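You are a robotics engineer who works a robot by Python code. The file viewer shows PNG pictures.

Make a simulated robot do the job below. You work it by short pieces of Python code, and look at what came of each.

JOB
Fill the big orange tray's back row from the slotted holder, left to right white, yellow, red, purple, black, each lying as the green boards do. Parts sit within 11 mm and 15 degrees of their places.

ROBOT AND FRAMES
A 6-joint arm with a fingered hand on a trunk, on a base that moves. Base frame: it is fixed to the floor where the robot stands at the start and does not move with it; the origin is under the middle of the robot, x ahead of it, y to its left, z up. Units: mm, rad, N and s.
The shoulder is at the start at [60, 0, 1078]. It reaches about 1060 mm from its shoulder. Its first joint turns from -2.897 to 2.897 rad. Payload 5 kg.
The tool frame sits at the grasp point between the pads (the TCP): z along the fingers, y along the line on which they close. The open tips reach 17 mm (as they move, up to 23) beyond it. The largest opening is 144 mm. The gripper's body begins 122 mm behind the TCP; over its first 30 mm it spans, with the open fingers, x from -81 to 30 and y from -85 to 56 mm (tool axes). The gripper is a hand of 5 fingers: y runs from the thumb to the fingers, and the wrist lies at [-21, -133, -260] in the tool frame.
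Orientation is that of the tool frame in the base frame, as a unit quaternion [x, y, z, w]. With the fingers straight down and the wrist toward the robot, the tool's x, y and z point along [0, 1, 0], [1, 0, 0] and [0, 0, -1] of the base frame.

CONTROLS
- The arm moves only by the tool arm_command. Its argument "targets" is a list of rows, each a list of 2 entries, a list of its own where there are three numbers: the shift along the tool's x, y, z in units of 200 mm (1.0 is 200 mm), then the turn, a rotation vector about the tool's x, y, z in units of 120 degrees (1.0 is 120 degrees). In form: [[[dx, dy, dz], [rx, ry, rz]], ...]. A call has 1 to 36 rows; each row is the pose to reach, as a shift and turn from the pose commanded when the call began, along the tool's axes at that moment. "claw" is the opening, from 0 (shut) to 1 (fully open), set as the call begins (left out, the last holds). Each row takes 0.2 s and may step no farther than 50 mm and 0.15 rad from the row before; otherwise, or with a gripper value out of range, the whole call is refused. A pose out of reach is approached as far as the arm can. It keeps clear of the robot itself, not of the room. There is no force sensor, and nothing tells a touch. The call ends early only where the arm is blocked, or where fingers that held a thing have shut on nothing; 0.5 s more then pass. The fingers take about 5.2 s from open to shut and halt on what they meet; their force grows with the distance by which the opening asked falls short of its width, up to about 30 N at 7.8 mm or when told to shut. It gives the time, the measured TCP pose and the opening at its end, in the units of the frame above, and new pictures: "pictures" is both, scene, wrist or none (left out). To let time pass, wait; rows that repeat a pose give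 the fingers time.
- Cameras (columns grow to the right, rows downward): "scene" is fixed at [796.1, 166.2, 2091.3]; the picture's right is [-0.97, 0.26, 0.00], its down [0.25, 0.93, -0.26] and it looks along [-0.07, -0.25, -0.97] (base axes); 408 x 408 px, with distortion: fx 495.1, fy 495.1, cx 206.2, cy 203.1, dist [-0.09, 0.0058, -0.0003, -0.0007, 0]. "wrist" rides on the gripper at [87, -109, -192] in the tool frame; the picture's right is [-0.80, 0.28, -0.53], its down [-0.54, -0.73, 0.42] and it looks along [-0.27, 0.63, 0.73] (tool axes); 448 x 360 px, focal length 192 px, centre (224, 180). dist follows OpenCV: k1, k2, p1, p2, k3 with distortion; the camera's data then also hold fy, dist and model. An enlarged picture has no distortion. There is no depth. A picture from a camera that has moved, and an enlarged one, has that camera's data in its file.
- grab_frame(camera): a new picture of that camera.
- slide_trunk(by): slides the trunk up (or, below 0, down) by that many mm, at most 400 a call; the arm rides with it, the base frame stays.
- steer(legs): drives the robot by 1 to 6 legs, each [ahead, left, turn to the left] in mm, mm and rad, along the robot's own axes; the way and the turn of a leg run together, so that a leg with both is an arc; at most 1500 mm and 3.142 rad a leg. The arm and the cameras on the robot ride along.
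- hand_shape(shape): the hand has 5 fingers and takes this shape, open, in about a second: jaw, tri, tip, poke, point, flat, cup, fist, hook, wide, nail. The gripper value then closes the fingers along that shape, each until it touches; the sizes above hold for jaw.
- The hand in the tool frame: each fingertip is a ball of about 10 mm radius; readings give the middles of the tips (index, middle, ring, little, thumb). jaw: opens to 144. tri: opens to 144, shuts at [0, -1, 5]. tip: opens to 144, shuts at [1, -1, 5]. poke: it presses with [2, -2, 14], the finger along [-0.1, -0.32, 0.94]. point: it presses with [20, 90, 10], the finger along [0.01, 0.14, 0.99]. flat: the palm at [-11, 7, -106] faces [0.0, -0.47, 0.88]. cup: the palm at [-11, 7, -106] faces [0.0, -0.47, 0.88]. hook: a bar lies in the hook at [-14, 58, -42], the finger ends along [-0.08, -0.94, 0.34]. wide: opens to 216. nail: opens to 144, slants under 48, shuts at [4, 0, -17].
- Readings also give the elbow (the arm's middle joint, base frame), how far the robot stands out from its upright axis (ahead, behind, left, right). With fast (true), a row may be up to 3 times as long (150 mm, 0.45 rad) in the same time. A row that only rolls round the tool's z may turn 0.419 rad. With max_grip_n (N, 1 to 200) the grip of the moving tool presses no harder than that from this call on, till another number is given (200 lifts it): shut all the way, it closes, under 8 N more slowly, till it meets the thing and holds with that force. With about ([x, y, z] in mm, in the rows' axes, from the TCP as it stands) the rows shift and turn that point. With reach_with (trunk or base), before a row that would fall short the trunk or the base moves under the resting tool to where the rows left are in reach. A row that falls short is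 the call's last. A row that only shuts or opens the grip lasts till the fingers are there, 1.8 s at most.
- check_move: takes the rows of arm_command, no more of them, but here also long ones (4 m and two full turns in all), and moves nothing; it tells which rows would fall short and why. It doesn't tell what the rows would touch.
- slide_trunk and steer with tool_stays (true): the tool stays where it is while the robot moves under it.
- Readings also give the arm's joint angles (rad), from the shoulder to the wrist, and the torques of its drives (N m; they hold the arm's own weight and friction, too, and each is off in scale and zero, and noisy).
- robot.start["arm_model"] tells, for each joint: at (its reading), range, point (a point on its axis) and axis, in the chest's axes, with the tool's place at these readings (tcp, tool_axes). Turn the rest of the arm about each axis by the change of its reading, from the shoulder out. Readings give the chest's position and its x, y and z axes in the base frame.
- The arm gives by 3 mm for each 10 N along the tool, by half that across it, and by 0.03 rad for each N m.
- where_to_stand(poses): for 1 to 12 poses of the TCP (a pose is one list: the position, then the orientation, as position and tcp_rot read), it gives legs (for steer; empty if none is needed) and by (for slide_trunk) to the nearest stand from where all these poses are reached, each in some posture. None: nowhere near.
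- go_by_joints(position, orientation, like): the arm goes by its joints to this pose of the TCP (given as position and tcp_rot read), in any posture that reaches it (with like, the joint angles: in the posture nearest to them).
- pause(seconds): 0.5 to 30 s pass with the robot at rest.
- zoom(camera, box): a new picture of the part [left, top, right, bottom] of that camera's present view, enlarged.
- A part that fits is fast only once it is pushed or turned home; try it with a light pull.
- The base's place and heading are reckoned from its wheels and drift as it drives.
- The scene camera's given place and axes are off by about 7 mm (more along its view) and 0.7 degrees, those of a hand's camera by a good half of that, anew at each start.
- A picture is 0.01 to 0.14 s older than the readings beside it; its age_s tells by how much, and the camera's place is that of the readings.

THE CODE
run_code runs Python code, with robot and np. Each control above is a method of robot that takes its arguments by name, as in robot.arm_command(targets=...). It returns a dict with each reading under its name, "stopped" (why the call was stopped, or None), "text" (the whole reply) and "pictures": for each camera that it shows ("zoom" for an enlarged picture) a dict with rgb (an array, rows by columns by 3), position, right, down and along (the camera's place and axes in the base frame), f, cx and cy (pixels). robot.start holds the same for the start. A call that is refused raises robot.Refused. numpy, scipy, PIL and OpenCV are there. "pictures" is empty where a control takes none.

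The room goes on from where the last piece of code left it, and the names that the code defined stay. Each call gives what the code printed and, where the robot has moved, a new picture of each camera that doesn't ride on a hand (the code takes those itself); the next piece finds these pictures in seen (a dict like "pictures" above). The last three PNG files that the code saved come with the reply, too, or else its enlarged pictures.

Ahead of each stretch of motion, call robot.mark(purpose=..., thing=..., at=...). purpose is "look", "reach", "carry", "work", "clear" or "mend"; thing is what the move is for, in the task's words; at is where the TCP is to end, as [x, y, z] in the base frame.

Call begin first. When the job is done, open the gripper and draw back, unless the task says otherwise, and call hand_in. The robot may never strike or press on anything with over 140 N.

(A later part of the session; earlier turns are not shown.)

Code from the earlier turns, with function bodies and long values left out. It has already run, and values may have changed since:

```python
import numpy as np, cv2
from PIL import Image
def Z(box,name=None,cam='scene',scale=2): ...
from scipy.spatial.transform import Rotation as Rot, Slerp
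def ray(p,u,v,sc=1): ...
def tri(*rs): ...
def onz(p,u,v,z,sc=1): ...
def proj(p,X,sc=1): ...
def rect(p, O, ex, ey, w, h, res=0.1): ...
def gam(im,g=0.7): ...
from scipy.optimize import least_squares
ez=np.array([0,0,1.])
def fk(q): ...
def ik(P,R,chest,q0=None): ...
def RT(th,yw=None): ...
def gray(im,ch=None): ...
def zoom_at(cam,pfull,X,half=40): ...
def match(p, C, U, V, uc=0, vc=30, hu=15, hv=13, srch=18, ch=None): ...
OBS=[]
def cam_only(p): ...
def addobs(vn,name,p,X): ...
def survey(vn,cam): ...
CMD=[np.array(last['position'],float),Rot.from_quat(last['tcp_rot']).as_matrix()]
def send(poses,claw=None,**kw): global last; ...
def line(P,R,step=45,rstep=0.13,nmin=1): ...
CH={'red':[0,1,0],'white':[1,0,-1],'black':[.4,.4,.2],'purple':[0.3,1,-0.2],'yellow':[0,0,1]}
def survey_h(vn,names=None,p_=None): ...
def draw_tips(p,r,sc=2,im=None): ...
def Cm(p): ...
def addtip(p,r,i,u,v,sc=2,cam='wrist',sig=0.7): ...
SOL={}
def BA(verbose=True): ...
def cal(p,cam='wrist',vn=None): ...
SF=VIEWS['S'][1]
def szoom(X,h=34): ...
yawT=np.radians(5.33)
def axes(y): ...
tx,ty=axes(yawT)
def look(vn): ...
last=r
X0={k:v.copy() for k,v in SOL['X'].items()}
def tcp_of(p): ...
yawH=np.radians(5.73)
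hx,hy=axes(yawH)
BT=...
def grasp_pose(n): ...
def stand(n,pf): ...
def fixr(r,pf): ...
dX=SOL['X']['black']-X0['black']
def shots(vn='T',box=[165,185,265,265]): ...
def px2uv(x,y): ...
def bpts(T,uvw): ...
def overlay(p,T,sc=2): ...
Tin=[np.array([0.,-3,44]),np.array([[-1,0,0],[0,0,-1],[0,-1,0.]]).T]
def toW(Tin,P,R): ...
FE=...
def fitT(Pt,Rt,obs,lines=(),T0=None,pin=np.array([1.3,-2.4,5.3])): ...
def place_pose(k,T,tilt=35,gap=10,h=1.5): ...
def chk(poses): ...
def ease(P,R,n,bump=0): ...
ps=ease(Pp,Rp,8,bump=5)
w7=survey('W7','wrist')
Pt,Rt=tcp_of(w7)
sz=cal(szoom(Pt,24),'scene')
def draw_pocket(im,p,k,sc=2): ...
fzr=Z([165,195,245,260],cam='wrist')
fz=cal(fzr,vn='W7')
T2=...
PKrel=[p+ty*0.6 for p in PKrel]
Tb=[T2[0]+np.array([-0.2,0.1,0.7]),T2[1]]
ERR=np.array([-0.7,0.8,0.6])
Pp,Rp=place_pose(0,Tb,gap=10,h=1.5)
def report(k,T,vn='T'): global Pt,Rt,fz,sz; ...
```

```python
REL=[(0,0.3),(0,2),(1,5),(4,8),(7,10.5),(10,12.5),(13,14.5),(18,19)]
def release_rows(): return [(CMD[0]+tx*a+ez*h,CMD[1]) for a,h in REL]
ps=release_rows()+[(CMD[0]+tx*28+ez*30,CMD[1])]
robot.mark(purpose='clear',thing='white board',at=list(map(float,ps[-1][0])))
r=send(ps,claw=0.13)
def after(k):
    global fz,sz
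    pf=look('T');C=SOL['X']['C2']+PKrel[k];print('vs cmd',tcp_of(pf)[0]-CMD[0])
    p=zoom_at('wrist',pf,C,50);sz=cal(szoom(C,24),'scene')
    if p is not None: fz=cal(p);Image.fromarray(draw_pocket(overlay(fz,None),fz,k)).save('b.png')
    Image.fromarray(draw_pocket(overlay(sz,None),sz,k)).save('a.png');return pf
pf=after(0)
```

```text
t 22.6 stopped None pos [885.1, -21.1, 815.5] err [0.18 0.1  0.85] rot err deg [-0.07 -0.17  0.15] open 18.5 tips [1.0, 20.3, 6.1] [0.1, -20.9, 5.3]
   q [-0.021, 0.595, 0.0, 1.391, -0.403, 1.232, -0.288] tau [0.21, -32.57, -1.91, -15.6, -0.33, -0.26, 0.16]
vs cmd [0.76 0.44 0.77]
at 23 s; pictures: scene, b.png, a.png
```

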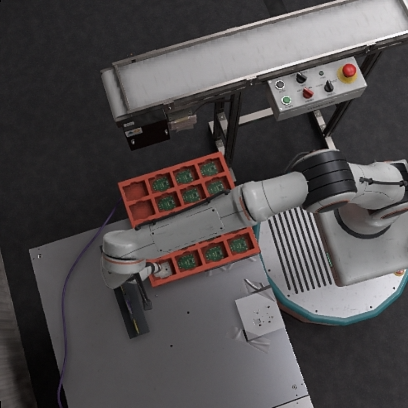

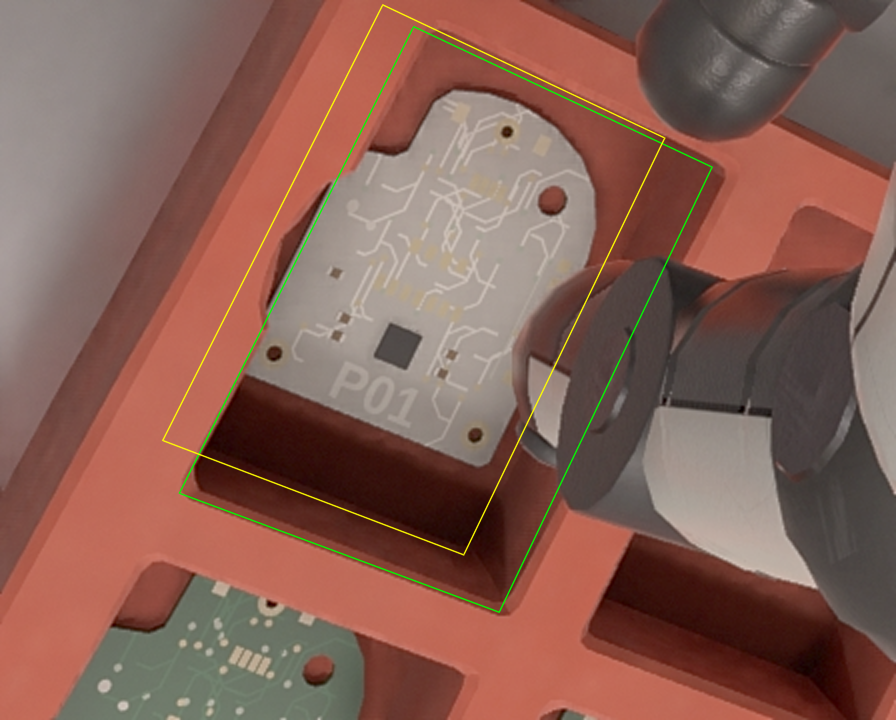

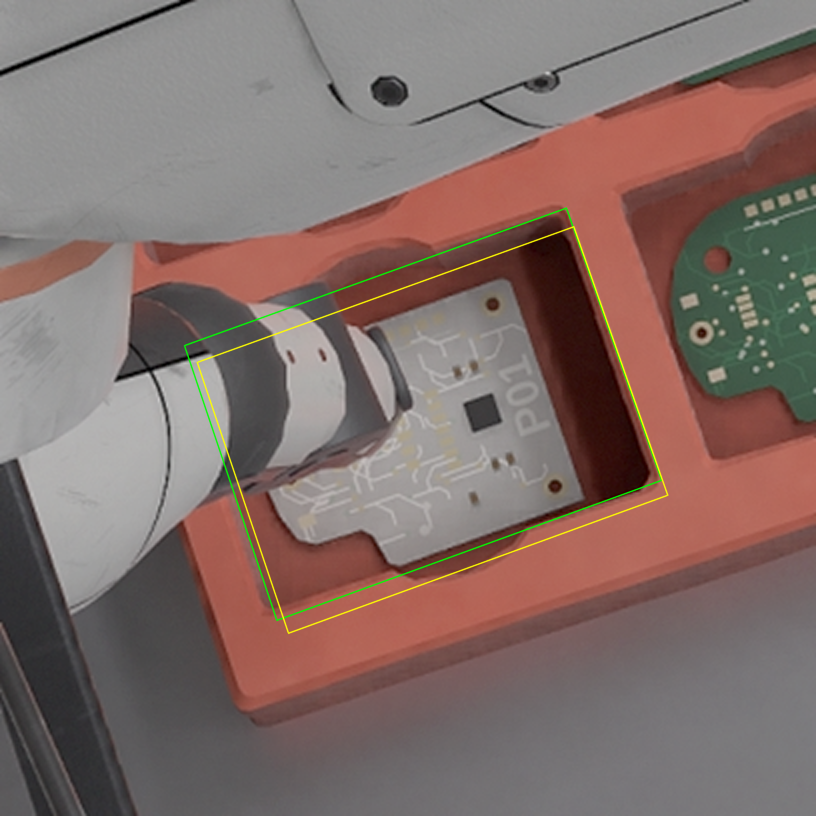

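```python
ZG=SOL['X']['C2'][2]
def scene_pt(xy,z):
    p=cal(SF,'scene');d=Cm(p)@np.r_[xy,1];return p['position']+d*(z-p['position'][2])/d[2]
G0={o[1]:scene_pt(o[2],ZG) for o in OBS if o[0]=='S'}
PK0=[SOL['X']['C2']+p for p in PKrel]
def tray_now():
    global PKrel,tx,ty
    A=[];B=[]
    for n in G0:
        p=cal(szoom(G0[n],34),'scene');f,cc=match(p,G0[n],-ty,tx,srch=8)
        if cc>0.97: A.append(G0[n][:2]);B.append(f(0,30)[:2])
    A=np.array(A);B=np.array(B);a0=A.mean(0);b0=B.mean(0)
    da=A-a0;db=B-b0;an=np.arctan2((da[:,0]*db[:,1]-da[:,1]*db[:,0]).sum(),(da*db).sum())
    R=Rot.from_euler('z',an).as_matrix()
    new=[R@(p-np.r_[a0,0])+np.r_[b0,0] for p in PK0]
    print(len(A),'boards; turn deg',round(np.degrees(an),2),'resid',np.abs(da@R[:2,:2].T-db).max().round(2),'pocket shifts',[(n-p)[:2] for n,p in zip(new,PK0)])
    PKrel=[n-SOL['X']['C2'] for n in new];tx,ty=axes(yawT+an)
tray_now()
C=SOL['X']['C2']+PKrel[0]
l=onz(sz,555,486,ZG,2);rr=onz(sz,493,304,ZG,2);m=(l+rr)/2-C
print('white gap',m@tx+32-3.75,'side',m@ty,'turn',np.degrees(np.arctan2(-(l-rr)@tx,(l-rr)@ty)),'top ring',(onz(fz,507,132,ZG,2)-onz(fz,274,353,ZG,2))@tx)
dX2=SOL['X']['black']-X0['black']-dX;print(dX2)
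for n in BT: BT[n]=BT[n]+dX2
dX=dX+dX2;ZB=742.05+dX[2]
def stand(n,pf):
    Xg=BT[n]-ez*9
    p=zoom_at('wrist',pf,Xg,30)
    if p is None: return None
    p=cal(p)
    f,cc=match(p,Xg+ez*1,-hy,ez,uc=0,vc=31,hu=9,hv=14,srch=10,ch=CH[n])
    if f is None: print(n,'not seen');return None
    o=[onz(p,*proj(p,f(0,v)),ZB+v) for v in (17,39)]
    print(n,round(cc,2),*o,'vs stored',o[1]-BT[n]);return o[1] if cc>.75 else None
for n in ['yellow','purple','black']: stand(n,pf)
print(BT)
```

```text
8 boards; turn deg -0.12 resid 0.15 pocket shifts [array([ 1.02, -0.28]), array([ 0.9 , -0.29]), array([ 0.77, -0.31]), array([ 0.65, -0.32]), array([ 0.53, -0.33])]
white gap 11.616864732330047 side 0.566586410614071 turn -0.1625385038621607 top ring 39.39952788734787
[-0.79  0.62  2.18]
yellow 0.41 [954.67 105.39 761.28] [954.93 105.14 783.28] vs stored [0.28 0.6  0.  ]
purple 0.93 [962.97  51.34 761.28] [963.02  51.34 783.28] vs stored [0.53 0.25 0.  ]
black 0.92 [968.37  -2.71 761.28] [968.42  -2.71 783.28] vs stored [0.52 0.05 0.  ]
{'yellow': array([954.65, 104.54, 783.28]), 'purple': array([962.5 ,  51.09, 783.28]), 'black': array([967.9 ,  -2.76, 783.28]), 'white': array([975.45, -57.16, 783.28]), 'red': array([ 978.7 , -110.26,  783.28])}
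at 23 s; pictures: 191_zoom.png, 192_zoom.png, 193_zoom.png
```

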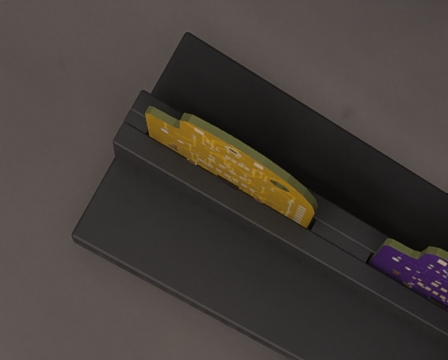

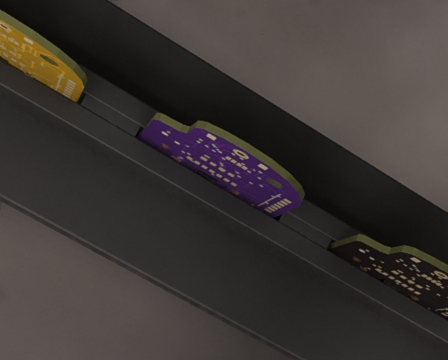

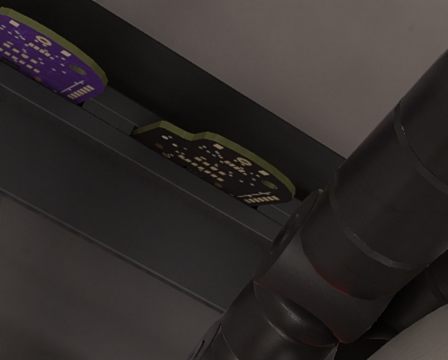

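```python
PIN=np.array([1.0,-1.6,5.3])
Rg=RT(-3.5,yawH-np.radians(4))
def grasp_pose(n): return BT[n]+hx*1.0+ez*0.3-Rg@PIN
BT['yellow']=BT['yellow']+hx*1.3
for n in ('purple','black'): BT[n]=BT[n]+[0.3,0.1,0]
def reach(n,nrow):
    Pg=grasp_pose(n)-np.array([0,0.4,0])
    robot.mark(purpose='reach',thing=n+' board',at=list(map(float,Pg)))
    ps=ease(Pg+ez*34,Rg,nrow,bump=10)+[(Pg+ez*h,Rg) for h in (27,17,8,2,0)]
    chk(ps);return ps
def at_board(n):
    pf=look('T');rf=fixr(last,pf);print('off',rf['position']-grasp_pose(n))
    Image.fromarray(draw_tips(cal(Z([175,190,255,255],cam='wrist')),rf)).save('b.png')
    Image.fromarray(draw_tips(cal(szoom(rf['position'],24),'scene'),rf)).save('a.png');return pf
ps=reach('yellow',8)
r=send(ps)
pf=at_board('yellow');stand('yellow',pf)
```

```text
every row is in reach
fingertips at the last pose, as now bent (base frame): [[978.0, 105.0, 786.0], [948.0, 91.0, 857.0], [944.0, 68.0, 868.0], [942.0, 51.0, 876.0], [937.0, 103.0, 784.0]]
t 25.7 stopped None pos [958.6, 105.6, 789.7] err [0.36 2.19 0.73] rot err deg [-0.22  0.09  0.05] open 17.8 tips [1.4, 18.4, 6.0] [0.0, -21.5, 4.0]
   q [-0.222, 0.469, 0.0, 1.768, -0.613, 0.278, 0.602] tau [0.31, -30.92, -1.85, -16.03, -0.58, -1.54, 0.28]
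off [-1.81  1.53  1.21]
yellow 0.8 [954.67 105.05 761.28] [953.41 104.82 783.28] vs stored [-2.53  0.15  0.  ]
at 26 s; pictures: scene, b.png, a.png
```

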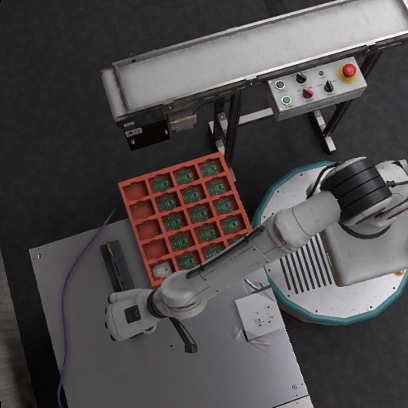

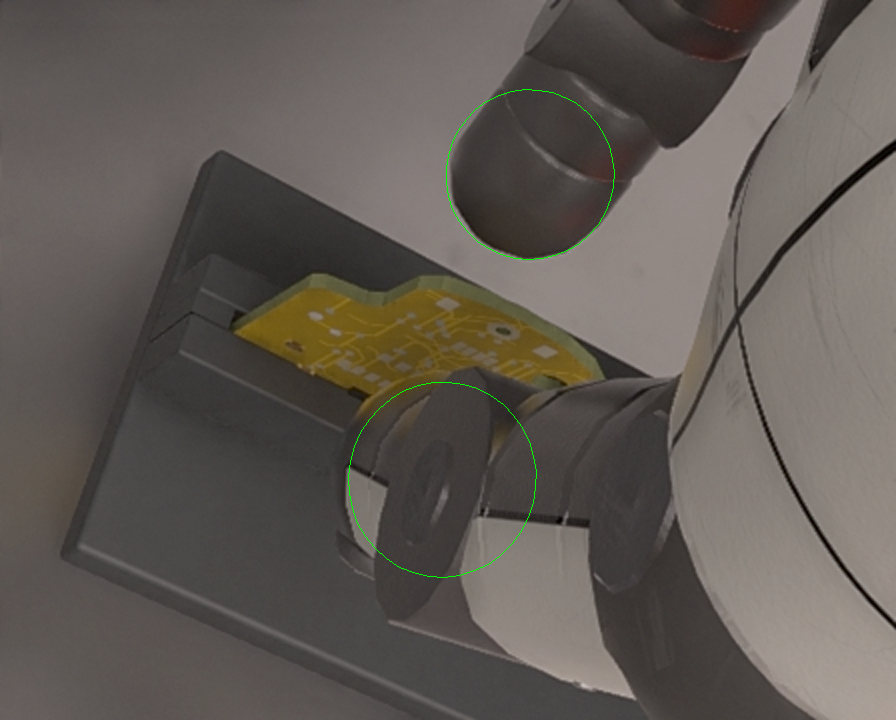

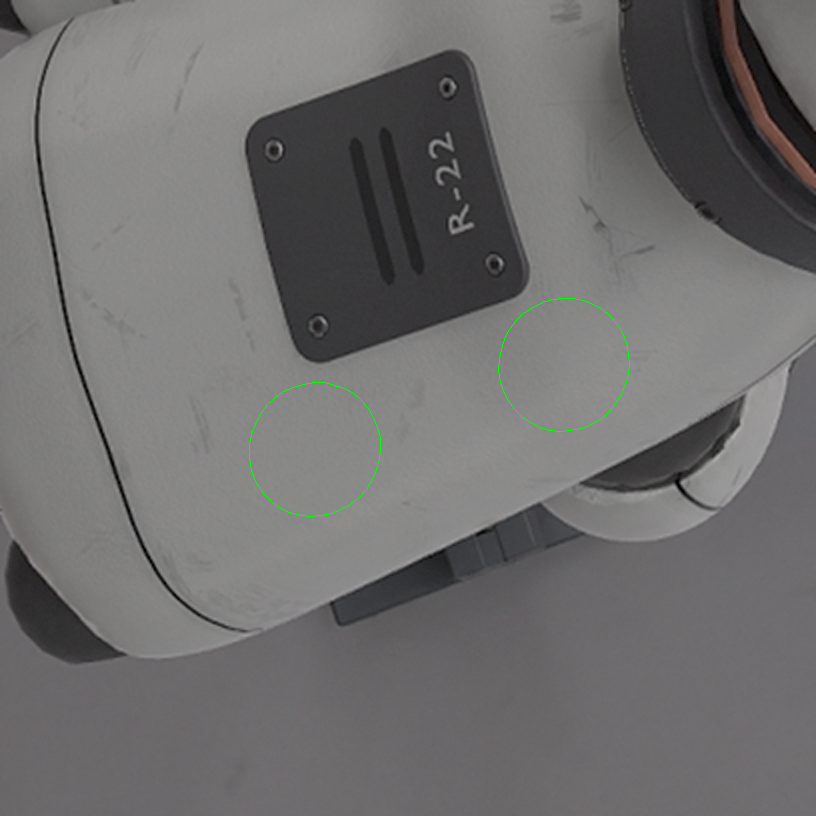

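```python
sred=cal(szoom(BT['red']+hy*20,24),'scene')
def standT(n): return [BT[n]-ez*39,np.stack([-hy,ez,-hx],1)]
Image.fromarray(overlay(sred,standT('red'))).save('c.png')
def pick(n,k):
    global Pt,Rt,fz,sz
    r=send([(CMD[0],CMD[1])],claw=0,max_grip_n=7)
    t=np.array(r['fingertips'])
    if r['stopped'] or abs(t[0,0]-t[4,0])>6: print('odd pinch');return shots()
    robot.mark(purpose='carry',thing=n+' board',at=list(map(float,place_pose(k,Tb,tilt=30)[0])))
    P0=CMD[0].copy()
    r=send([(P0+[0.5,0,h],CMD[1]) for h in (4,10,17,27,40)])
    pf=look('T');Pt,Rt=tcp_of(pf);print('vs cmd',Pt-CMD[0])
    fz=cal(Z([184,206,224,238],cam='wrist'));Image.fromarray(overlay(fz,None)).save('b.png')
    Image.fromarray(pf['rgb']).resize((896,720),Image.LANCZOS).save('w.png');return pf
pf=pick('yellow',1)
```

```text
t 26.8 stopped None pos [958.6, 105.6, 789.9] err [0.36 2.19 0.93] rot err deg [-0.3   0.01  0.04] open 0.2 tips [1.6, 7.8, 6.8] [-0.4, -9.6, 3.9]
   q [-0.222, 0.469, 0.0, 1.768, -0.613, 0.279, 0.604] tau [0.3, -30.24, -1.96, -15.91, -0.55, -1.64, 0.25]
t 28.4 stopped None pos [958.1, 105.0, 829.1] err [-0.64  1.59  0.13] rot err deg [-0.3   0.01  0.04] open 0.2 tips [1.6, 8.8, 6.5] [-0.4, -9.6, 3.9]
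   q [-0.222, 0.414, 0.0, 1.742, -0.504, 0.363, 0.445] tau [0.22, -30.26, -1.91, -16.71, -0.58, -1.79, 0.24]
vs cmd [-0.2   1.39 -0.57]
at 28 s; pictures: scene, c.png, b.png, w.png
```

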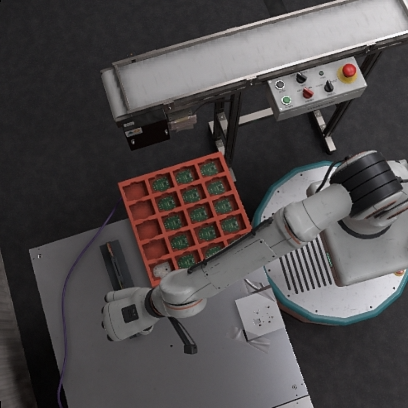

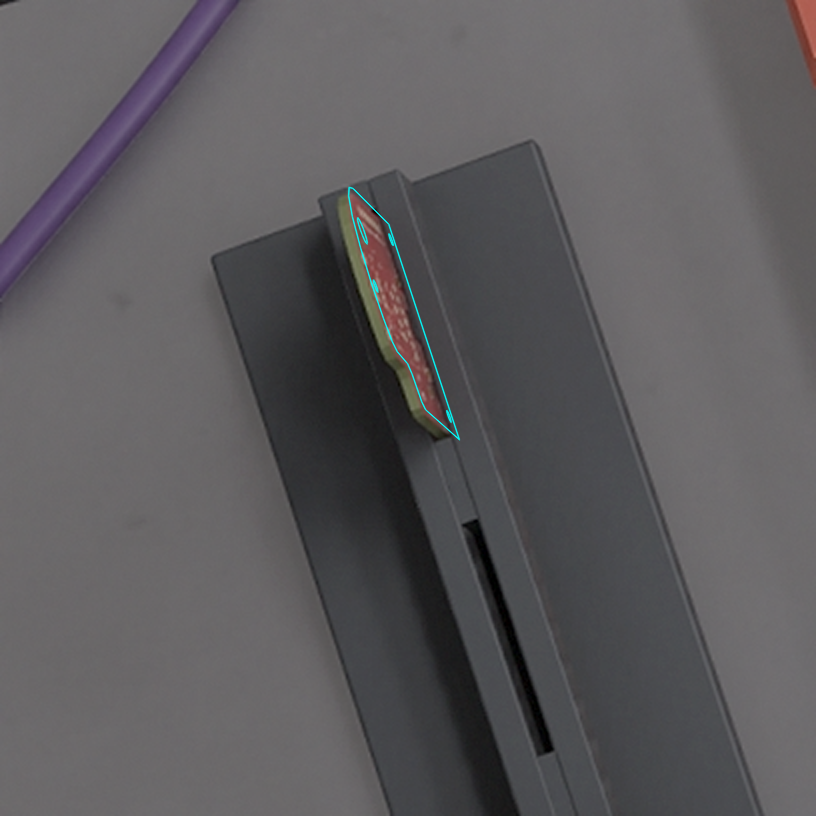

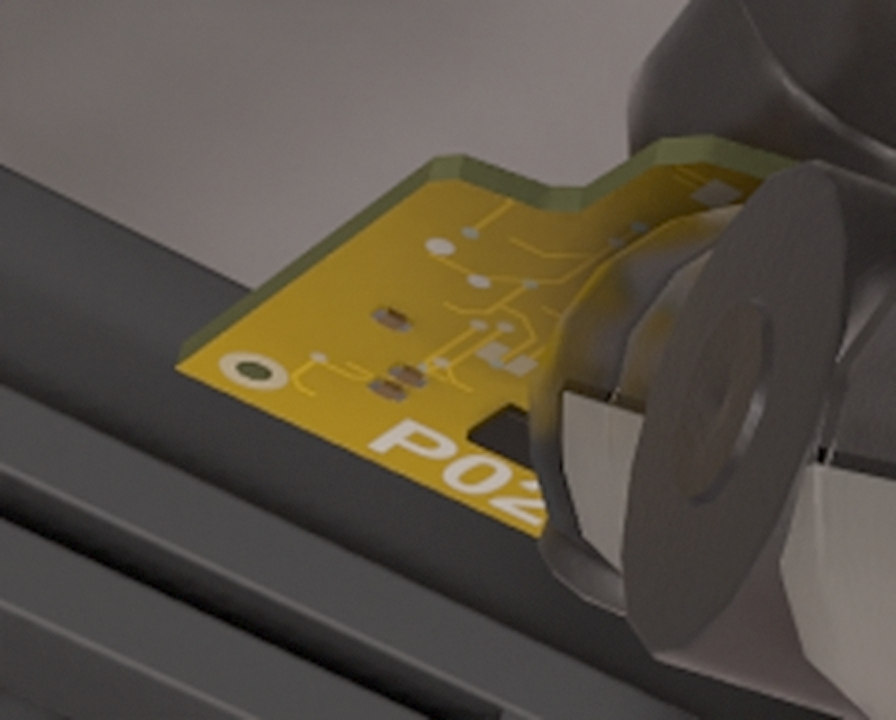

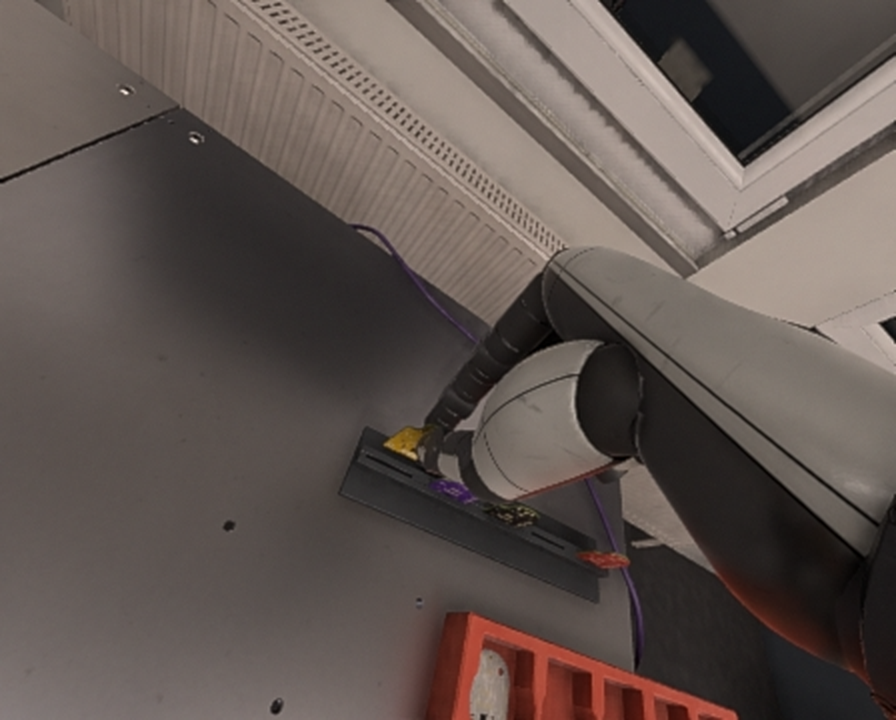

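```python
def fitT(Pt,Rt,obs,lines=(),T0=None,vpin=39.5):
    T0=T0 or Tin;t=np.array(last['fingertips']);pin=(t[0]+t[4])/2+[0,0.8,0]
    def mk(x): return [T0[0]+x[:3],Rot.from_rotvec(x[3:]).as_matrix()@T0[1]]
    def f(x):
        T=mk(x);W=toW(T,Pt,Rt);res=[]
        for p,n,uv in obs:
            X=bpts(W,FE[n])[0];k=((X-p['position'])@p['along'])/p['f']/2
            res+=list((proj(p,X,2)-uv)*k/(0.15 if p['rgb'].shape[0]==360 else 0.8))
        for p,uv in lines:
            o,d=ray(p,*uv,2);nn=np.cross(d,W[1][:,0]);res.append((W[0]-o)@nn/np.linalg.norm(nn)/0.15)
        res.append(((pin-T[0])@T[1][:,2]+1)/0.7);res.append(((pin-T[0])@T[1][:,1]-vpin)/0.7)
        return np.array(res)
    r=least_squares(f,np.zeros(6));T=mk(r.x);sd=np.sqrt(np.diag(np.linalg.inv(r.jac.T@r.jac)))
    print('res',r.fun,'\norigin',T[0],'u',T[1][:,0],'v',T[1][:,1],'n',T[1][:,2],'pinch uvn',(pin-T[0])@T[1],'sd',sd[:3],np.degrees(sd[3:]))
    return T
Tb=fitT(Pt,Rt,[(fz,'BL',(175,368)),(fz,'ring',(253,371)),(fz,'r1',(392,318)),(fz,'r2',(408,375)),(fz,'r3',(391,389)),(fz,'dot',(439,246)),(fz,'dot2',(479,281)),(fz,'pad',(716,193)),(fz,'sh',(429,182))],[(fz,(535,535))],vpin=40.3)
Pp,Rp=place_pose(1,Tb,tilt=30,gap=15,h=28)
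ps=ease(Pp,Rp,9,bump=12);ps=[(P-hx*10*np.sin(np.pi*(i+1)/9),R) for i,(P,R) in enumerate(ps)];chk(ps)
print(np.array([p[0] for p in ps]))
```

```text
res [ 0.4  -0.14  0.31 -0.63  0.13  1.17 -0.36  0.54 -1.42  0.63  0.38  0.05  0.31 -0.41 -0.68  0.05  0.55 -0.51 -0.6   0.86 -0.84] 
origin [ 0.43 -3.52 44.72] u [-1.    0.1   0.02] v [-0.01  0.09 -1.  ] n [-0.1  -0.99 -0.09] pinch uvn [-0.42 39.71 -0.4 ] sd [0.21 0.29 0.6 ] [0.24 0.25 0.46]
every row is in reach
fingertips at the last pose, as now bent (base frame): [[868.0, -77.0, 809.0], [894.0, -86.0, 896.0], [895.0, -108.0, 908.0], [897.0, -125.0, 915.0], [852.0, -79.0, 819.0]]
[[948.4   89.81 830.85]
 [935.73  70.99 833.2 ]
 [921.86  48.51 835.17]
 [907.86  23.87 835.71]
 [894.65  -1.39 834.1 ]
 [883.01 -25.79 830.46]
 [873.59 -47.83 825.66]
 [866.9  -66.04 820.96]
 [863.37 -78.96 817.41]]
at 28 s; pictures: scene
```

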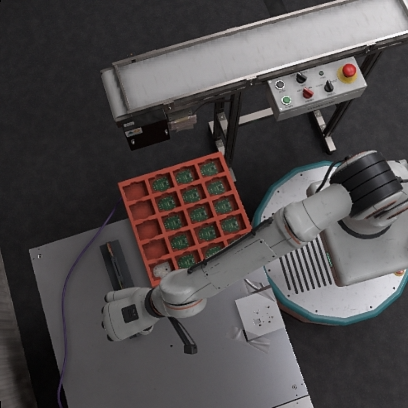

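```python
r=send(ps)
pf=report(1,Tb)
```

```text
t 30.7 stopped None pos [862.3, -79.4, 819.3] err [-1.07 -0.44  1.89] rot err deg [-0.06 -0.05  0.  ] open 0.2 tips [1.6, 8.8, 6.5] [-0.7, -8.6, 4.3]
   q [0.079, 0.449, 0.0, 1.607, -0.312, 1.009, -0.34] tau [-0.27, -29.58, -1.87, -15.59, -0.22, -0.54, 0.17]
vs cmd [ 0.28 -1.64  1.48] gap 15.136150672060136 side -1.555408235559264 h 29.48311315175522
at 31 s; pictures: scene, b.png, a.png
```

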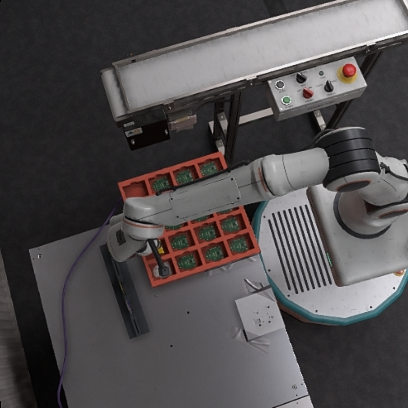

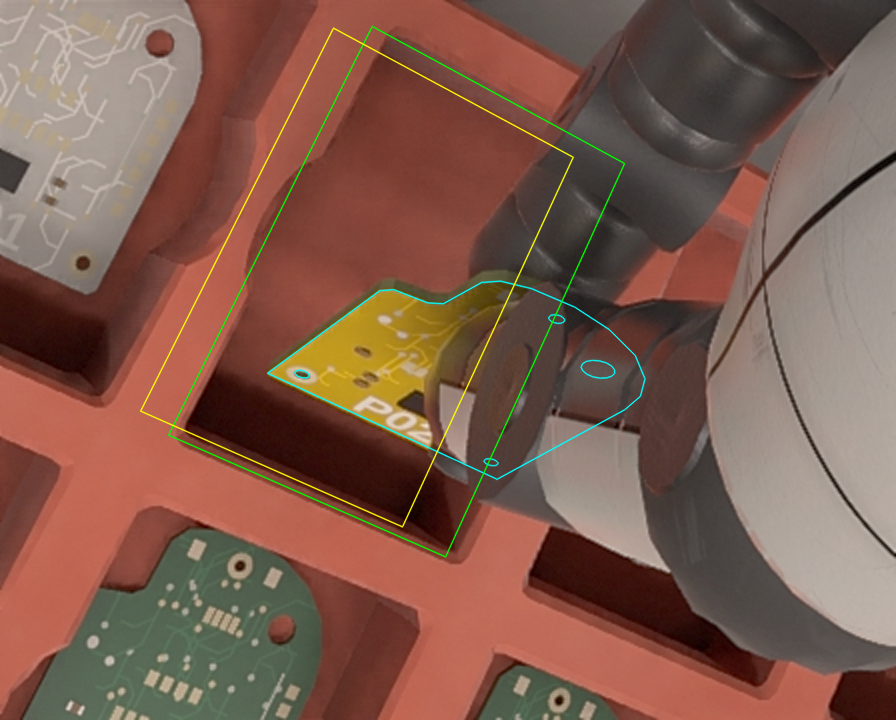

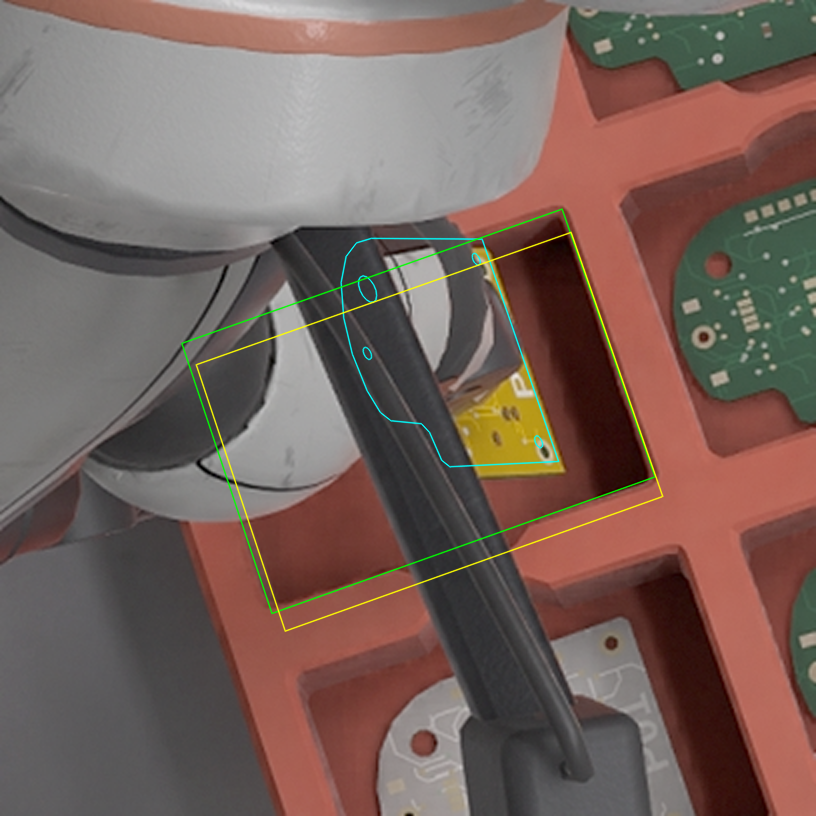

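```python
Pp,Rp=place_pose(1,Tb,tilt=30,gap=10.5,h=1.5)
r=send(ease(Pp,Rp,5))
pf=report(1,Tb)
```

```text
t 31.9 stopped None pos [858.3, -77.8, 791.4] err [-0.58  1.56  0.49] rot err deg [-0.14  0.19  0.01] open 0.2 tips [1.6, 8.8, 6.5] [-0.7, -8.6, 4.3]
   q [0.075, 0.471, 0.0, 1.646, -0.298, 0.941, -0.312] tau [0.37, -30.59, -1.91, -15.34, -0.15, -0.66, 0.2]
vs cmd [-0.07  1.    0.32] gap 10.458955445451082 side 1.0545930487358455 h 1.8519508312302833
at 32 s; pictures: scene, b.png, a.png
```

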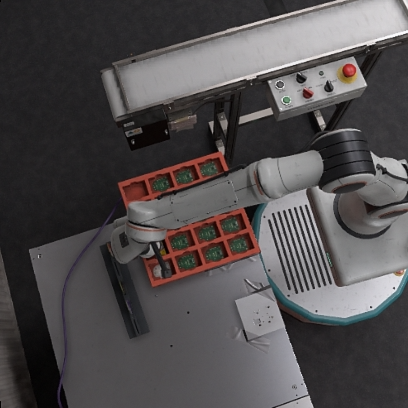

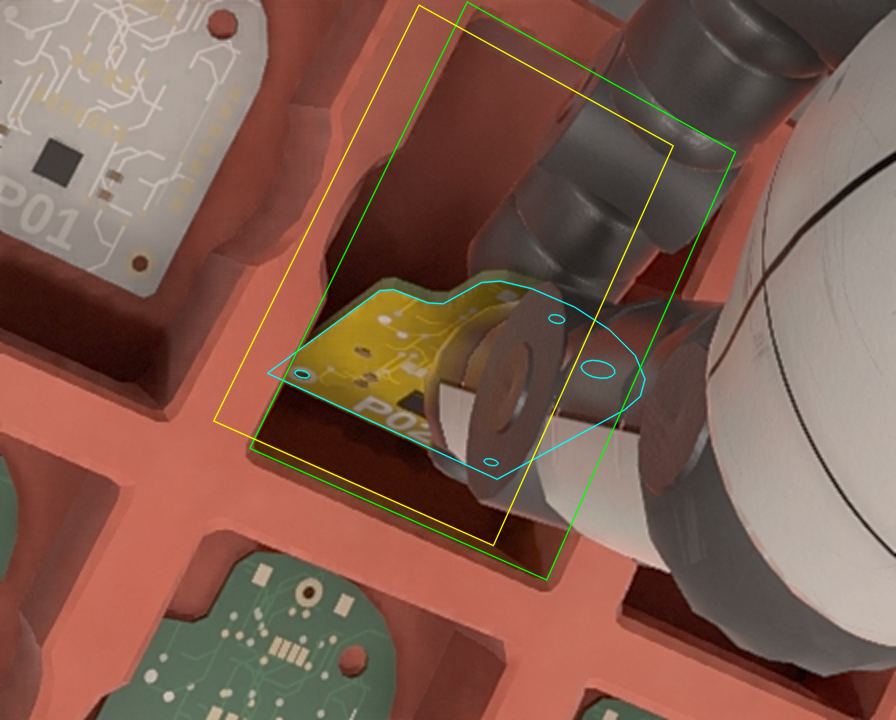

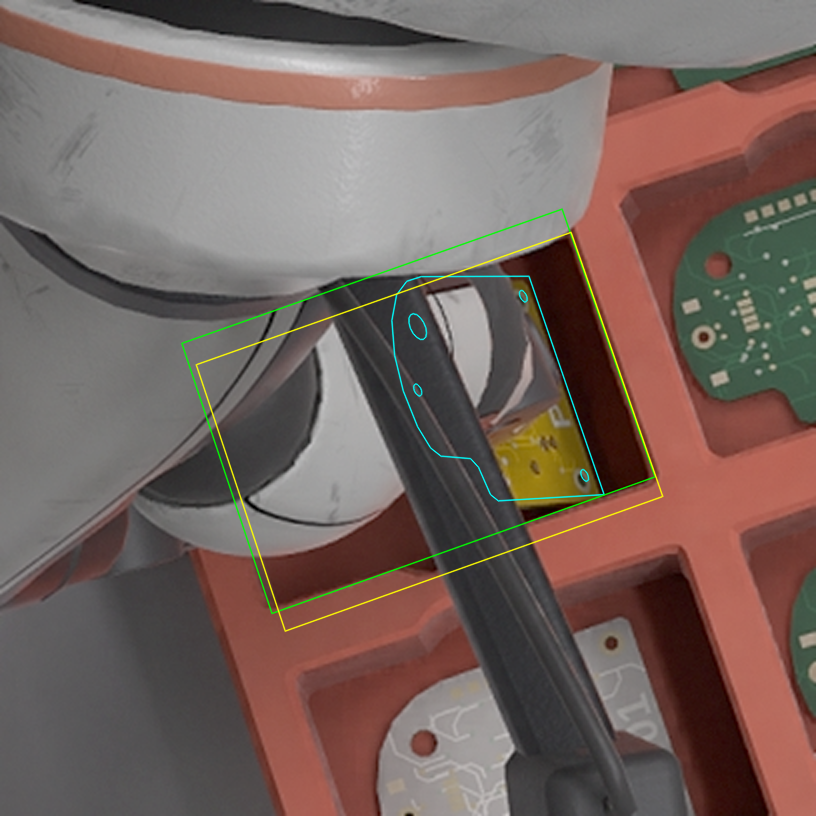

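```python
REL=[(0,0),(1.5,3),(4,5),(7,6.5),(10,8),(15,12),(25,23)]
def release(n,k):
    ps=release_rows()
    robot.mark(purpose='clear',thing=n+' board',at=list(map(float,ps[-1][0])))
    r=send(ps,claw=0.13)
    tray_now();return after(k)
def lying(n,k,p):
    C=SOL['X']['C2']+PKrel[k];C=np.r_[C[:2],ZG]
    f,cc=match(p,C+tx*9,-ty,tx,srch=12,ch=CH[n])
    if f is None: print(n,'not seen');return
    d=f(0,30)-C;v=f(0,43)-f(0,17)
    print(n,round(cc,2),'gap',round(d@tx+2,1),'side',round(d@ty,1),'turn',round(np.degrees(np.arctan2(v@ty,v@tx)),1),'scale',round(np.linalg.norm(v)/26,3))
pf=release('yellow',1);lying('yellow',1,fz)
```

```text
t 34.7 stopped None pos [882.7, -76.4, 814.5] err [-1.08  0.69  0.59] rot err deg [-0.06 -0.05  0.  ] open 18.3 tips [0.4, 19.0, 5.8] [-0.2, -20.4, 4.2]
   q [0.07, 0.51, 0.0, 1.525, -0.325, 1.037, -0.34] tau [1.05, -30.62, -1.96, -16.27, -0.27, -0.55, 0.18]
9 boards; turn deg -0.12 resid 0.11 pocket shifts [array([ 0.99, -0.32]), array([ 0.87, -0.33]), array([ 0.76, -0.34]), array([ 0.64, -0.35]), array([ 0.52, -0.36])]
vs cmd [-0.49 -0.04  0.92]
yellow 0.95 gap 16.1 side 0.6 turn -1.0 scale 1.001
at 35 s; pictures: scene, b.png, a.png
```

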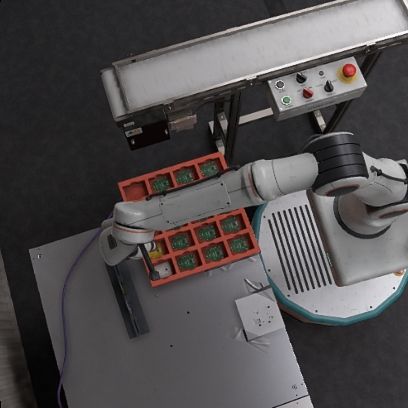

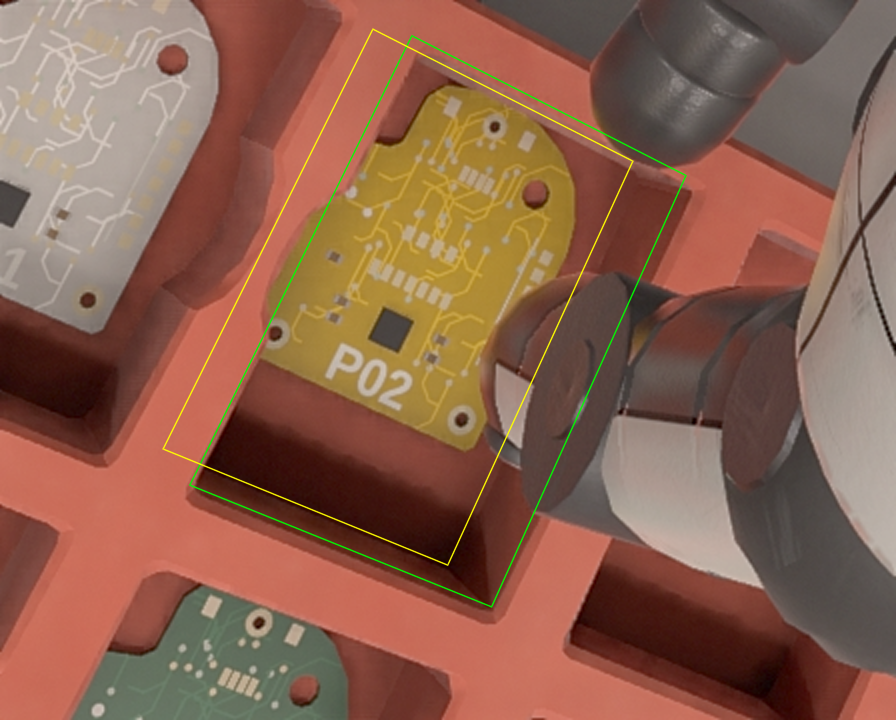

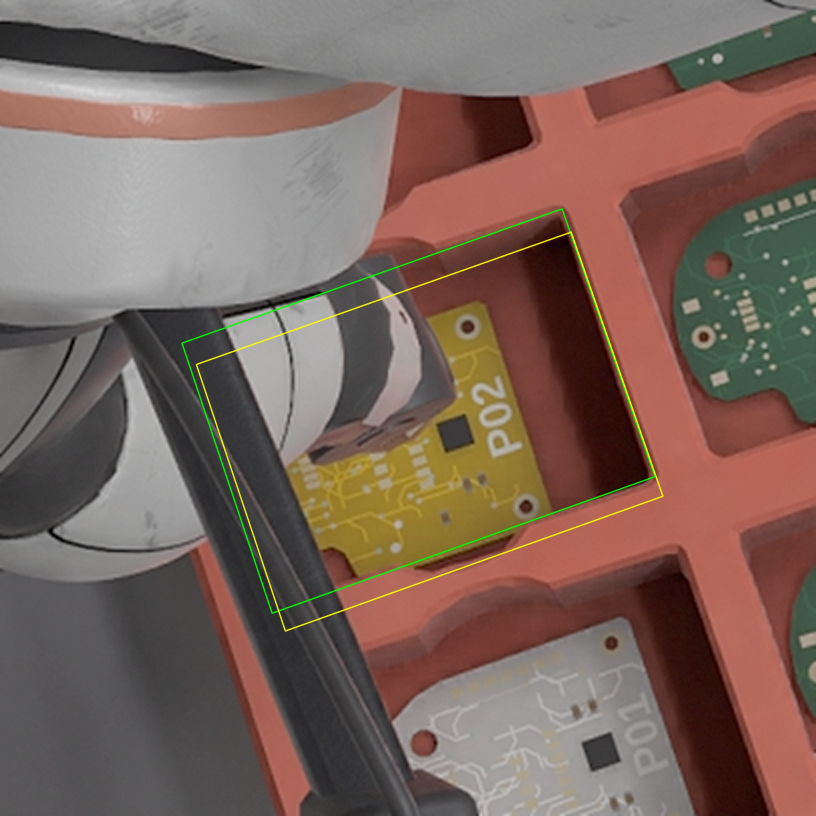

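```python
BT['red']=BT['red']+[0.1,0.5,0]
ps=reach('red',7)
r=send(ps)
pf=at_board('red');stand('red',pf);stand('black',pf);stand('purple',pf)
```

```text
every row is in reach
fingertips at the last pose, as now bent (base frame): [[1000.0, -109.0, 785.0], [970.0, -124.0, 857.0], [966.0, -146.0, 867.0], [965.0, -163.0, 877.0], [960.0, -111.0, 785.0]]
t 37.4 stopped None pos [979.1, -110.5, 789.9] err [-2.    0.52  0.93] rot err deg [ 0.03  0.01 -0.03] open 18.8 tips [0.4, 19.0, 5.8] [-0.2, -20.4, 4.2]
   q [0.173, 0.511, 0.0, 1.702, 0.459, 0.309, -0.756] tau [-0.03, -31.6, -2.0, -16.03, 0.32, -1.35, 0.24]
off [0.74 0.45 1.7 ]
red 0.85 [ 980.56 -110.49  761.28] [ 980.63 -110.54  783.28] vs stored [ 1.83 -0.78  0.  ]
black 0.98 [969.32  -2.25 761.28] [969.4   -2.19 783.28] vs stored [1.2  0.48 0.  ]
purple 0.98 [963.73  51.88 761.28] [963.81  51.96 783.28] vs stored [1.01 0.78 0.  ]
at 37 s; pictures: scene, b.png, a.png
```

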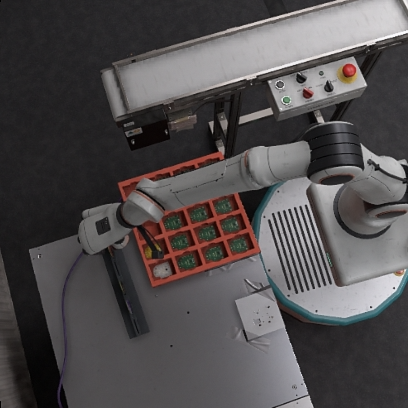

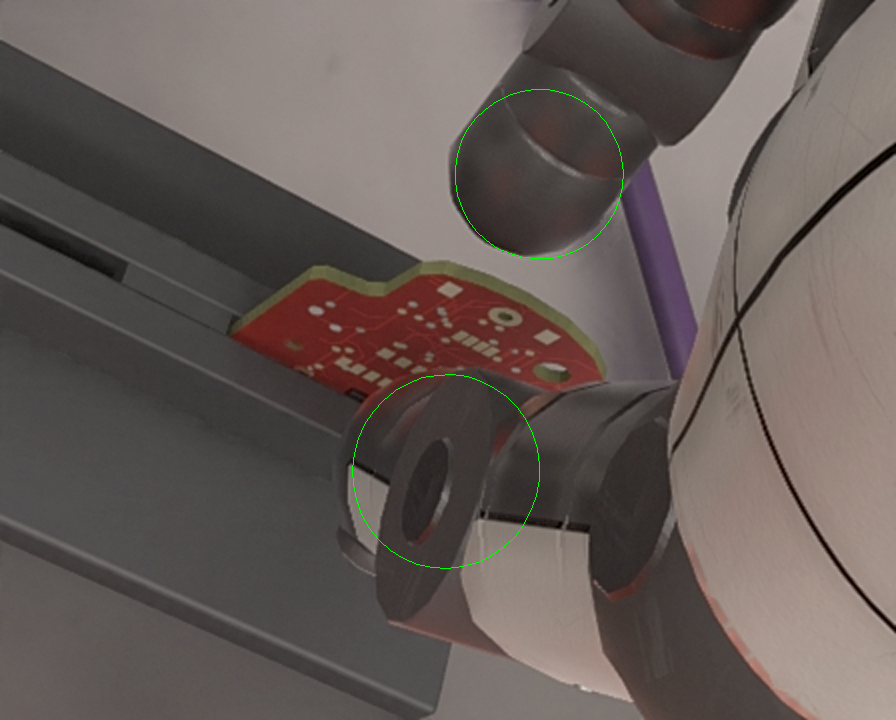

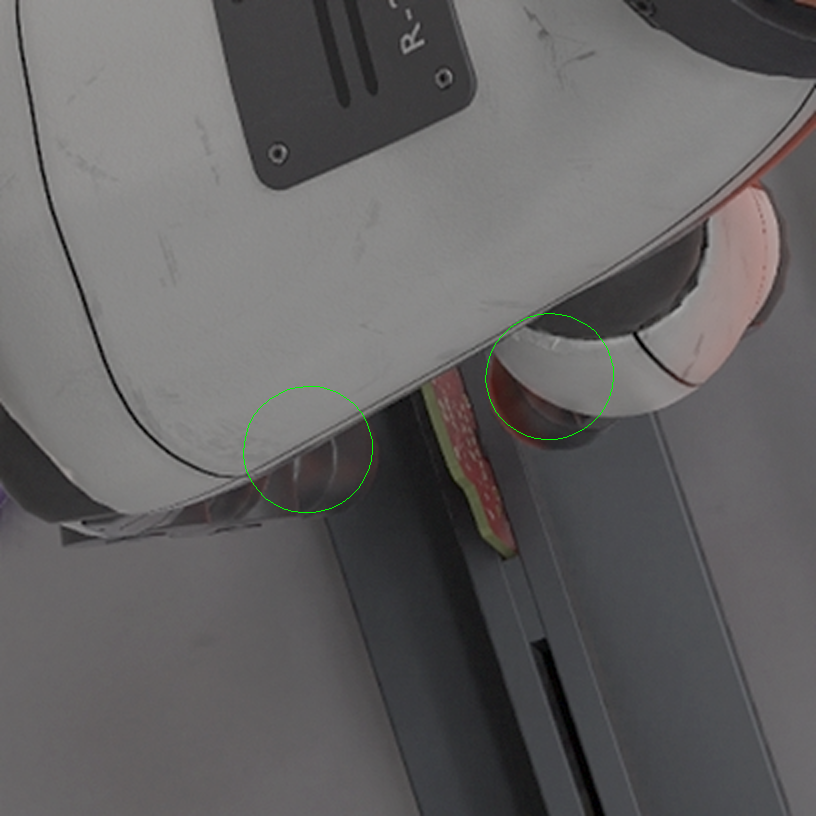

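```python
pf=pick('red',2)
```

```text
t 39.1 stopped None pos [979.0, -110.3, 789.9] err [-2.1   0.72  0.93] rot err deg [ 0.03  0.01 -0.03] open 0.0 tips [1.7, 7.1, 6.3] [0.1, -11.2, 3.7]
   q [0.173, 0.511, 0.0, 1.703, 0.459, 0.307, -0.756] tau [0.35, -31.61, -1.94, -16.22, 0.29, -1.25, 0.19]
t 40.6 stopped None pos [979.2, -111.4, 830.4] err [-2.4  -0.38  1.43] rot err deg [ 0.03  0.01 -0.03] open 0.0 tips [1.7, 7.1, 6.3] [0.1, -11.2, 3.7]
   q [0.176, 0.456, 0.0, 1.677, 0.325, 0.391, -0.66] tau [0.63, -30.77, -1.87, -16.74, 0.39, -1.33, 0.2]
vs cmd [-1.42 -0.64 -0.34]
at 41 s; pictures: scene, b.png, w.png
```

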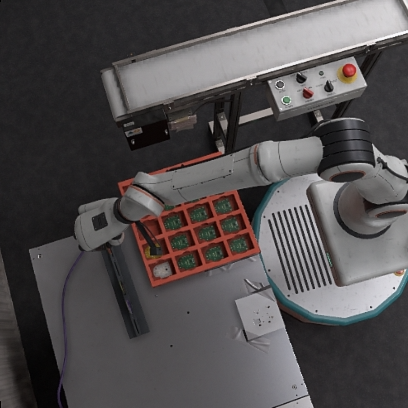

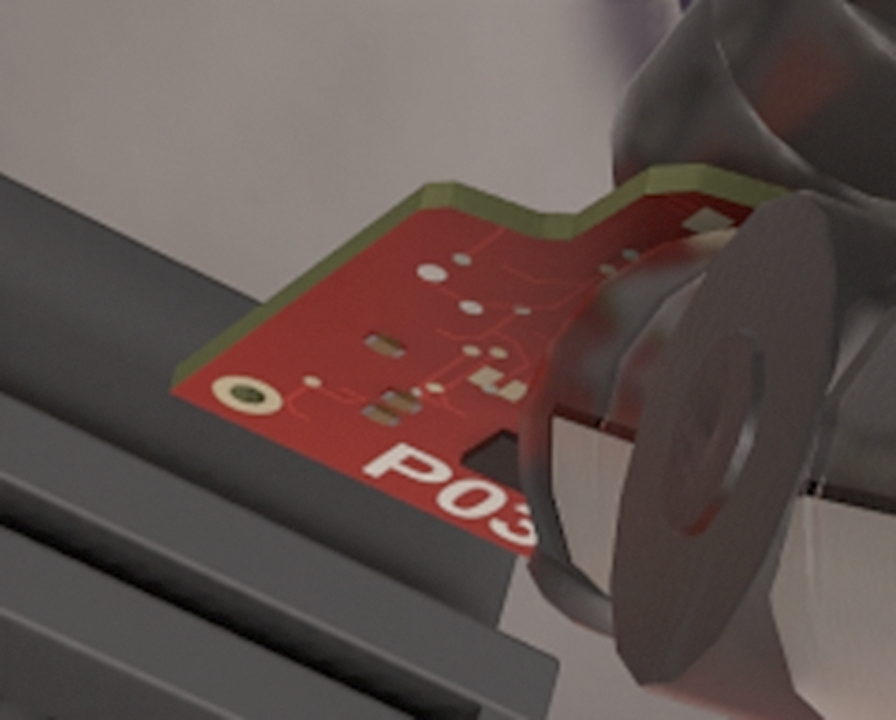

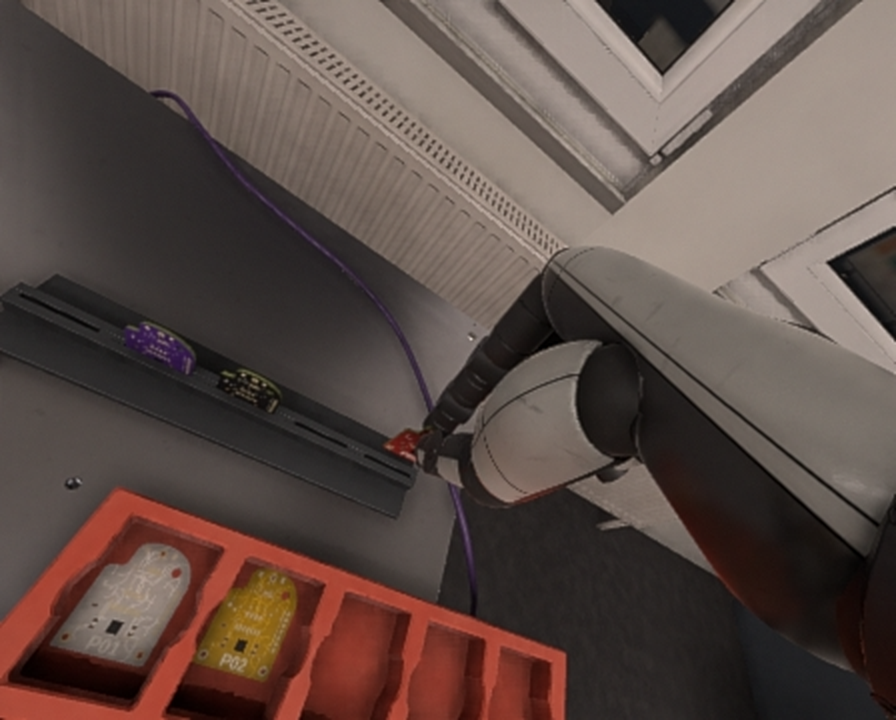

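```python
Tb=fitT(Pt,Rt,[(fz,'BL',(170,392)),(fz,'ring',(247,395)),(fz,'r1',(385,344)),(fz,'r2',(401,400)),(fz,'r3',(384,414)),(fz,'dot',(431,272)),(fz,'dot2',(471,307)),(fz,'pad',(707,220)),(fz,'sh',(421,209))],[(fz,(526,558))],vpin=40)
py=cal(zoom_at('wrist',pf,SOL['X']['C2']+PKrel[1],45));lying('yellow',1,py)
Image.fromarray(overlay(py,None)).save('c.png')
Pp,Rp=place_pose(2,Tb,tilt=30,gap=13,h=28)
ps=ease(Pp,Rp,7,bump=5);chk(ps)
r=send(ps);pf=report(2,Tb)
```

```text
res [-0.04 -0.14  0.25 -0.47  0.09  0.95 -0.08  0.63 -1.04  0.65  0.36  0.04  0.48 -0.4  -0.51  0.24  0.17 -0.79 -0.67  0.53 -0.4 ] 
origin [ 0.18 -5.18 44.53] u [-1.    0.09  0.01] v [-0.    0.08 -1.  ] n [-0.09 -0.99 -0.08] pinch uvn [-0.74 39.72 -0.63] sd [0.21 0.29 0.6 ] [0.24 0.25 0.46]
yellow 0.94 gap 16.7 side 1.6 turn -0.9 scale 0.994
every row is in reach
fingertips at the last pose, as now bent (base frame): [[871.0, -135.0, 809.0], [899.0, -145.0, 894.0], [901.0, -168.0, 906.0], [903.0, -185.0, 913.0], [856.0, -137.0, 818.0]]
t 42.4 stopped None pos [868.8, -137.7, 817.8] err [ 0.56 -0.75  1.38] rot err deg [ 0.09 -0.34  0.13] open 0.0 tips [1.7, 7.1, 6.3] [0.1, -11.2, 3.7]
   q [0.182, 0.483, 0.0, 1.559, -0.276, 1.025, -0.476] tau [-0.02, -30.89, -2.03, -15.92, -0.2, -0.48, 0.26]
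vs cmd [-0.6  -1.22  0.17] gap 12.56802489772712 side -1.13296291320362 h 28.013173114288406
at 42 s; pictures: scene, c.png, b.png, a.png
```

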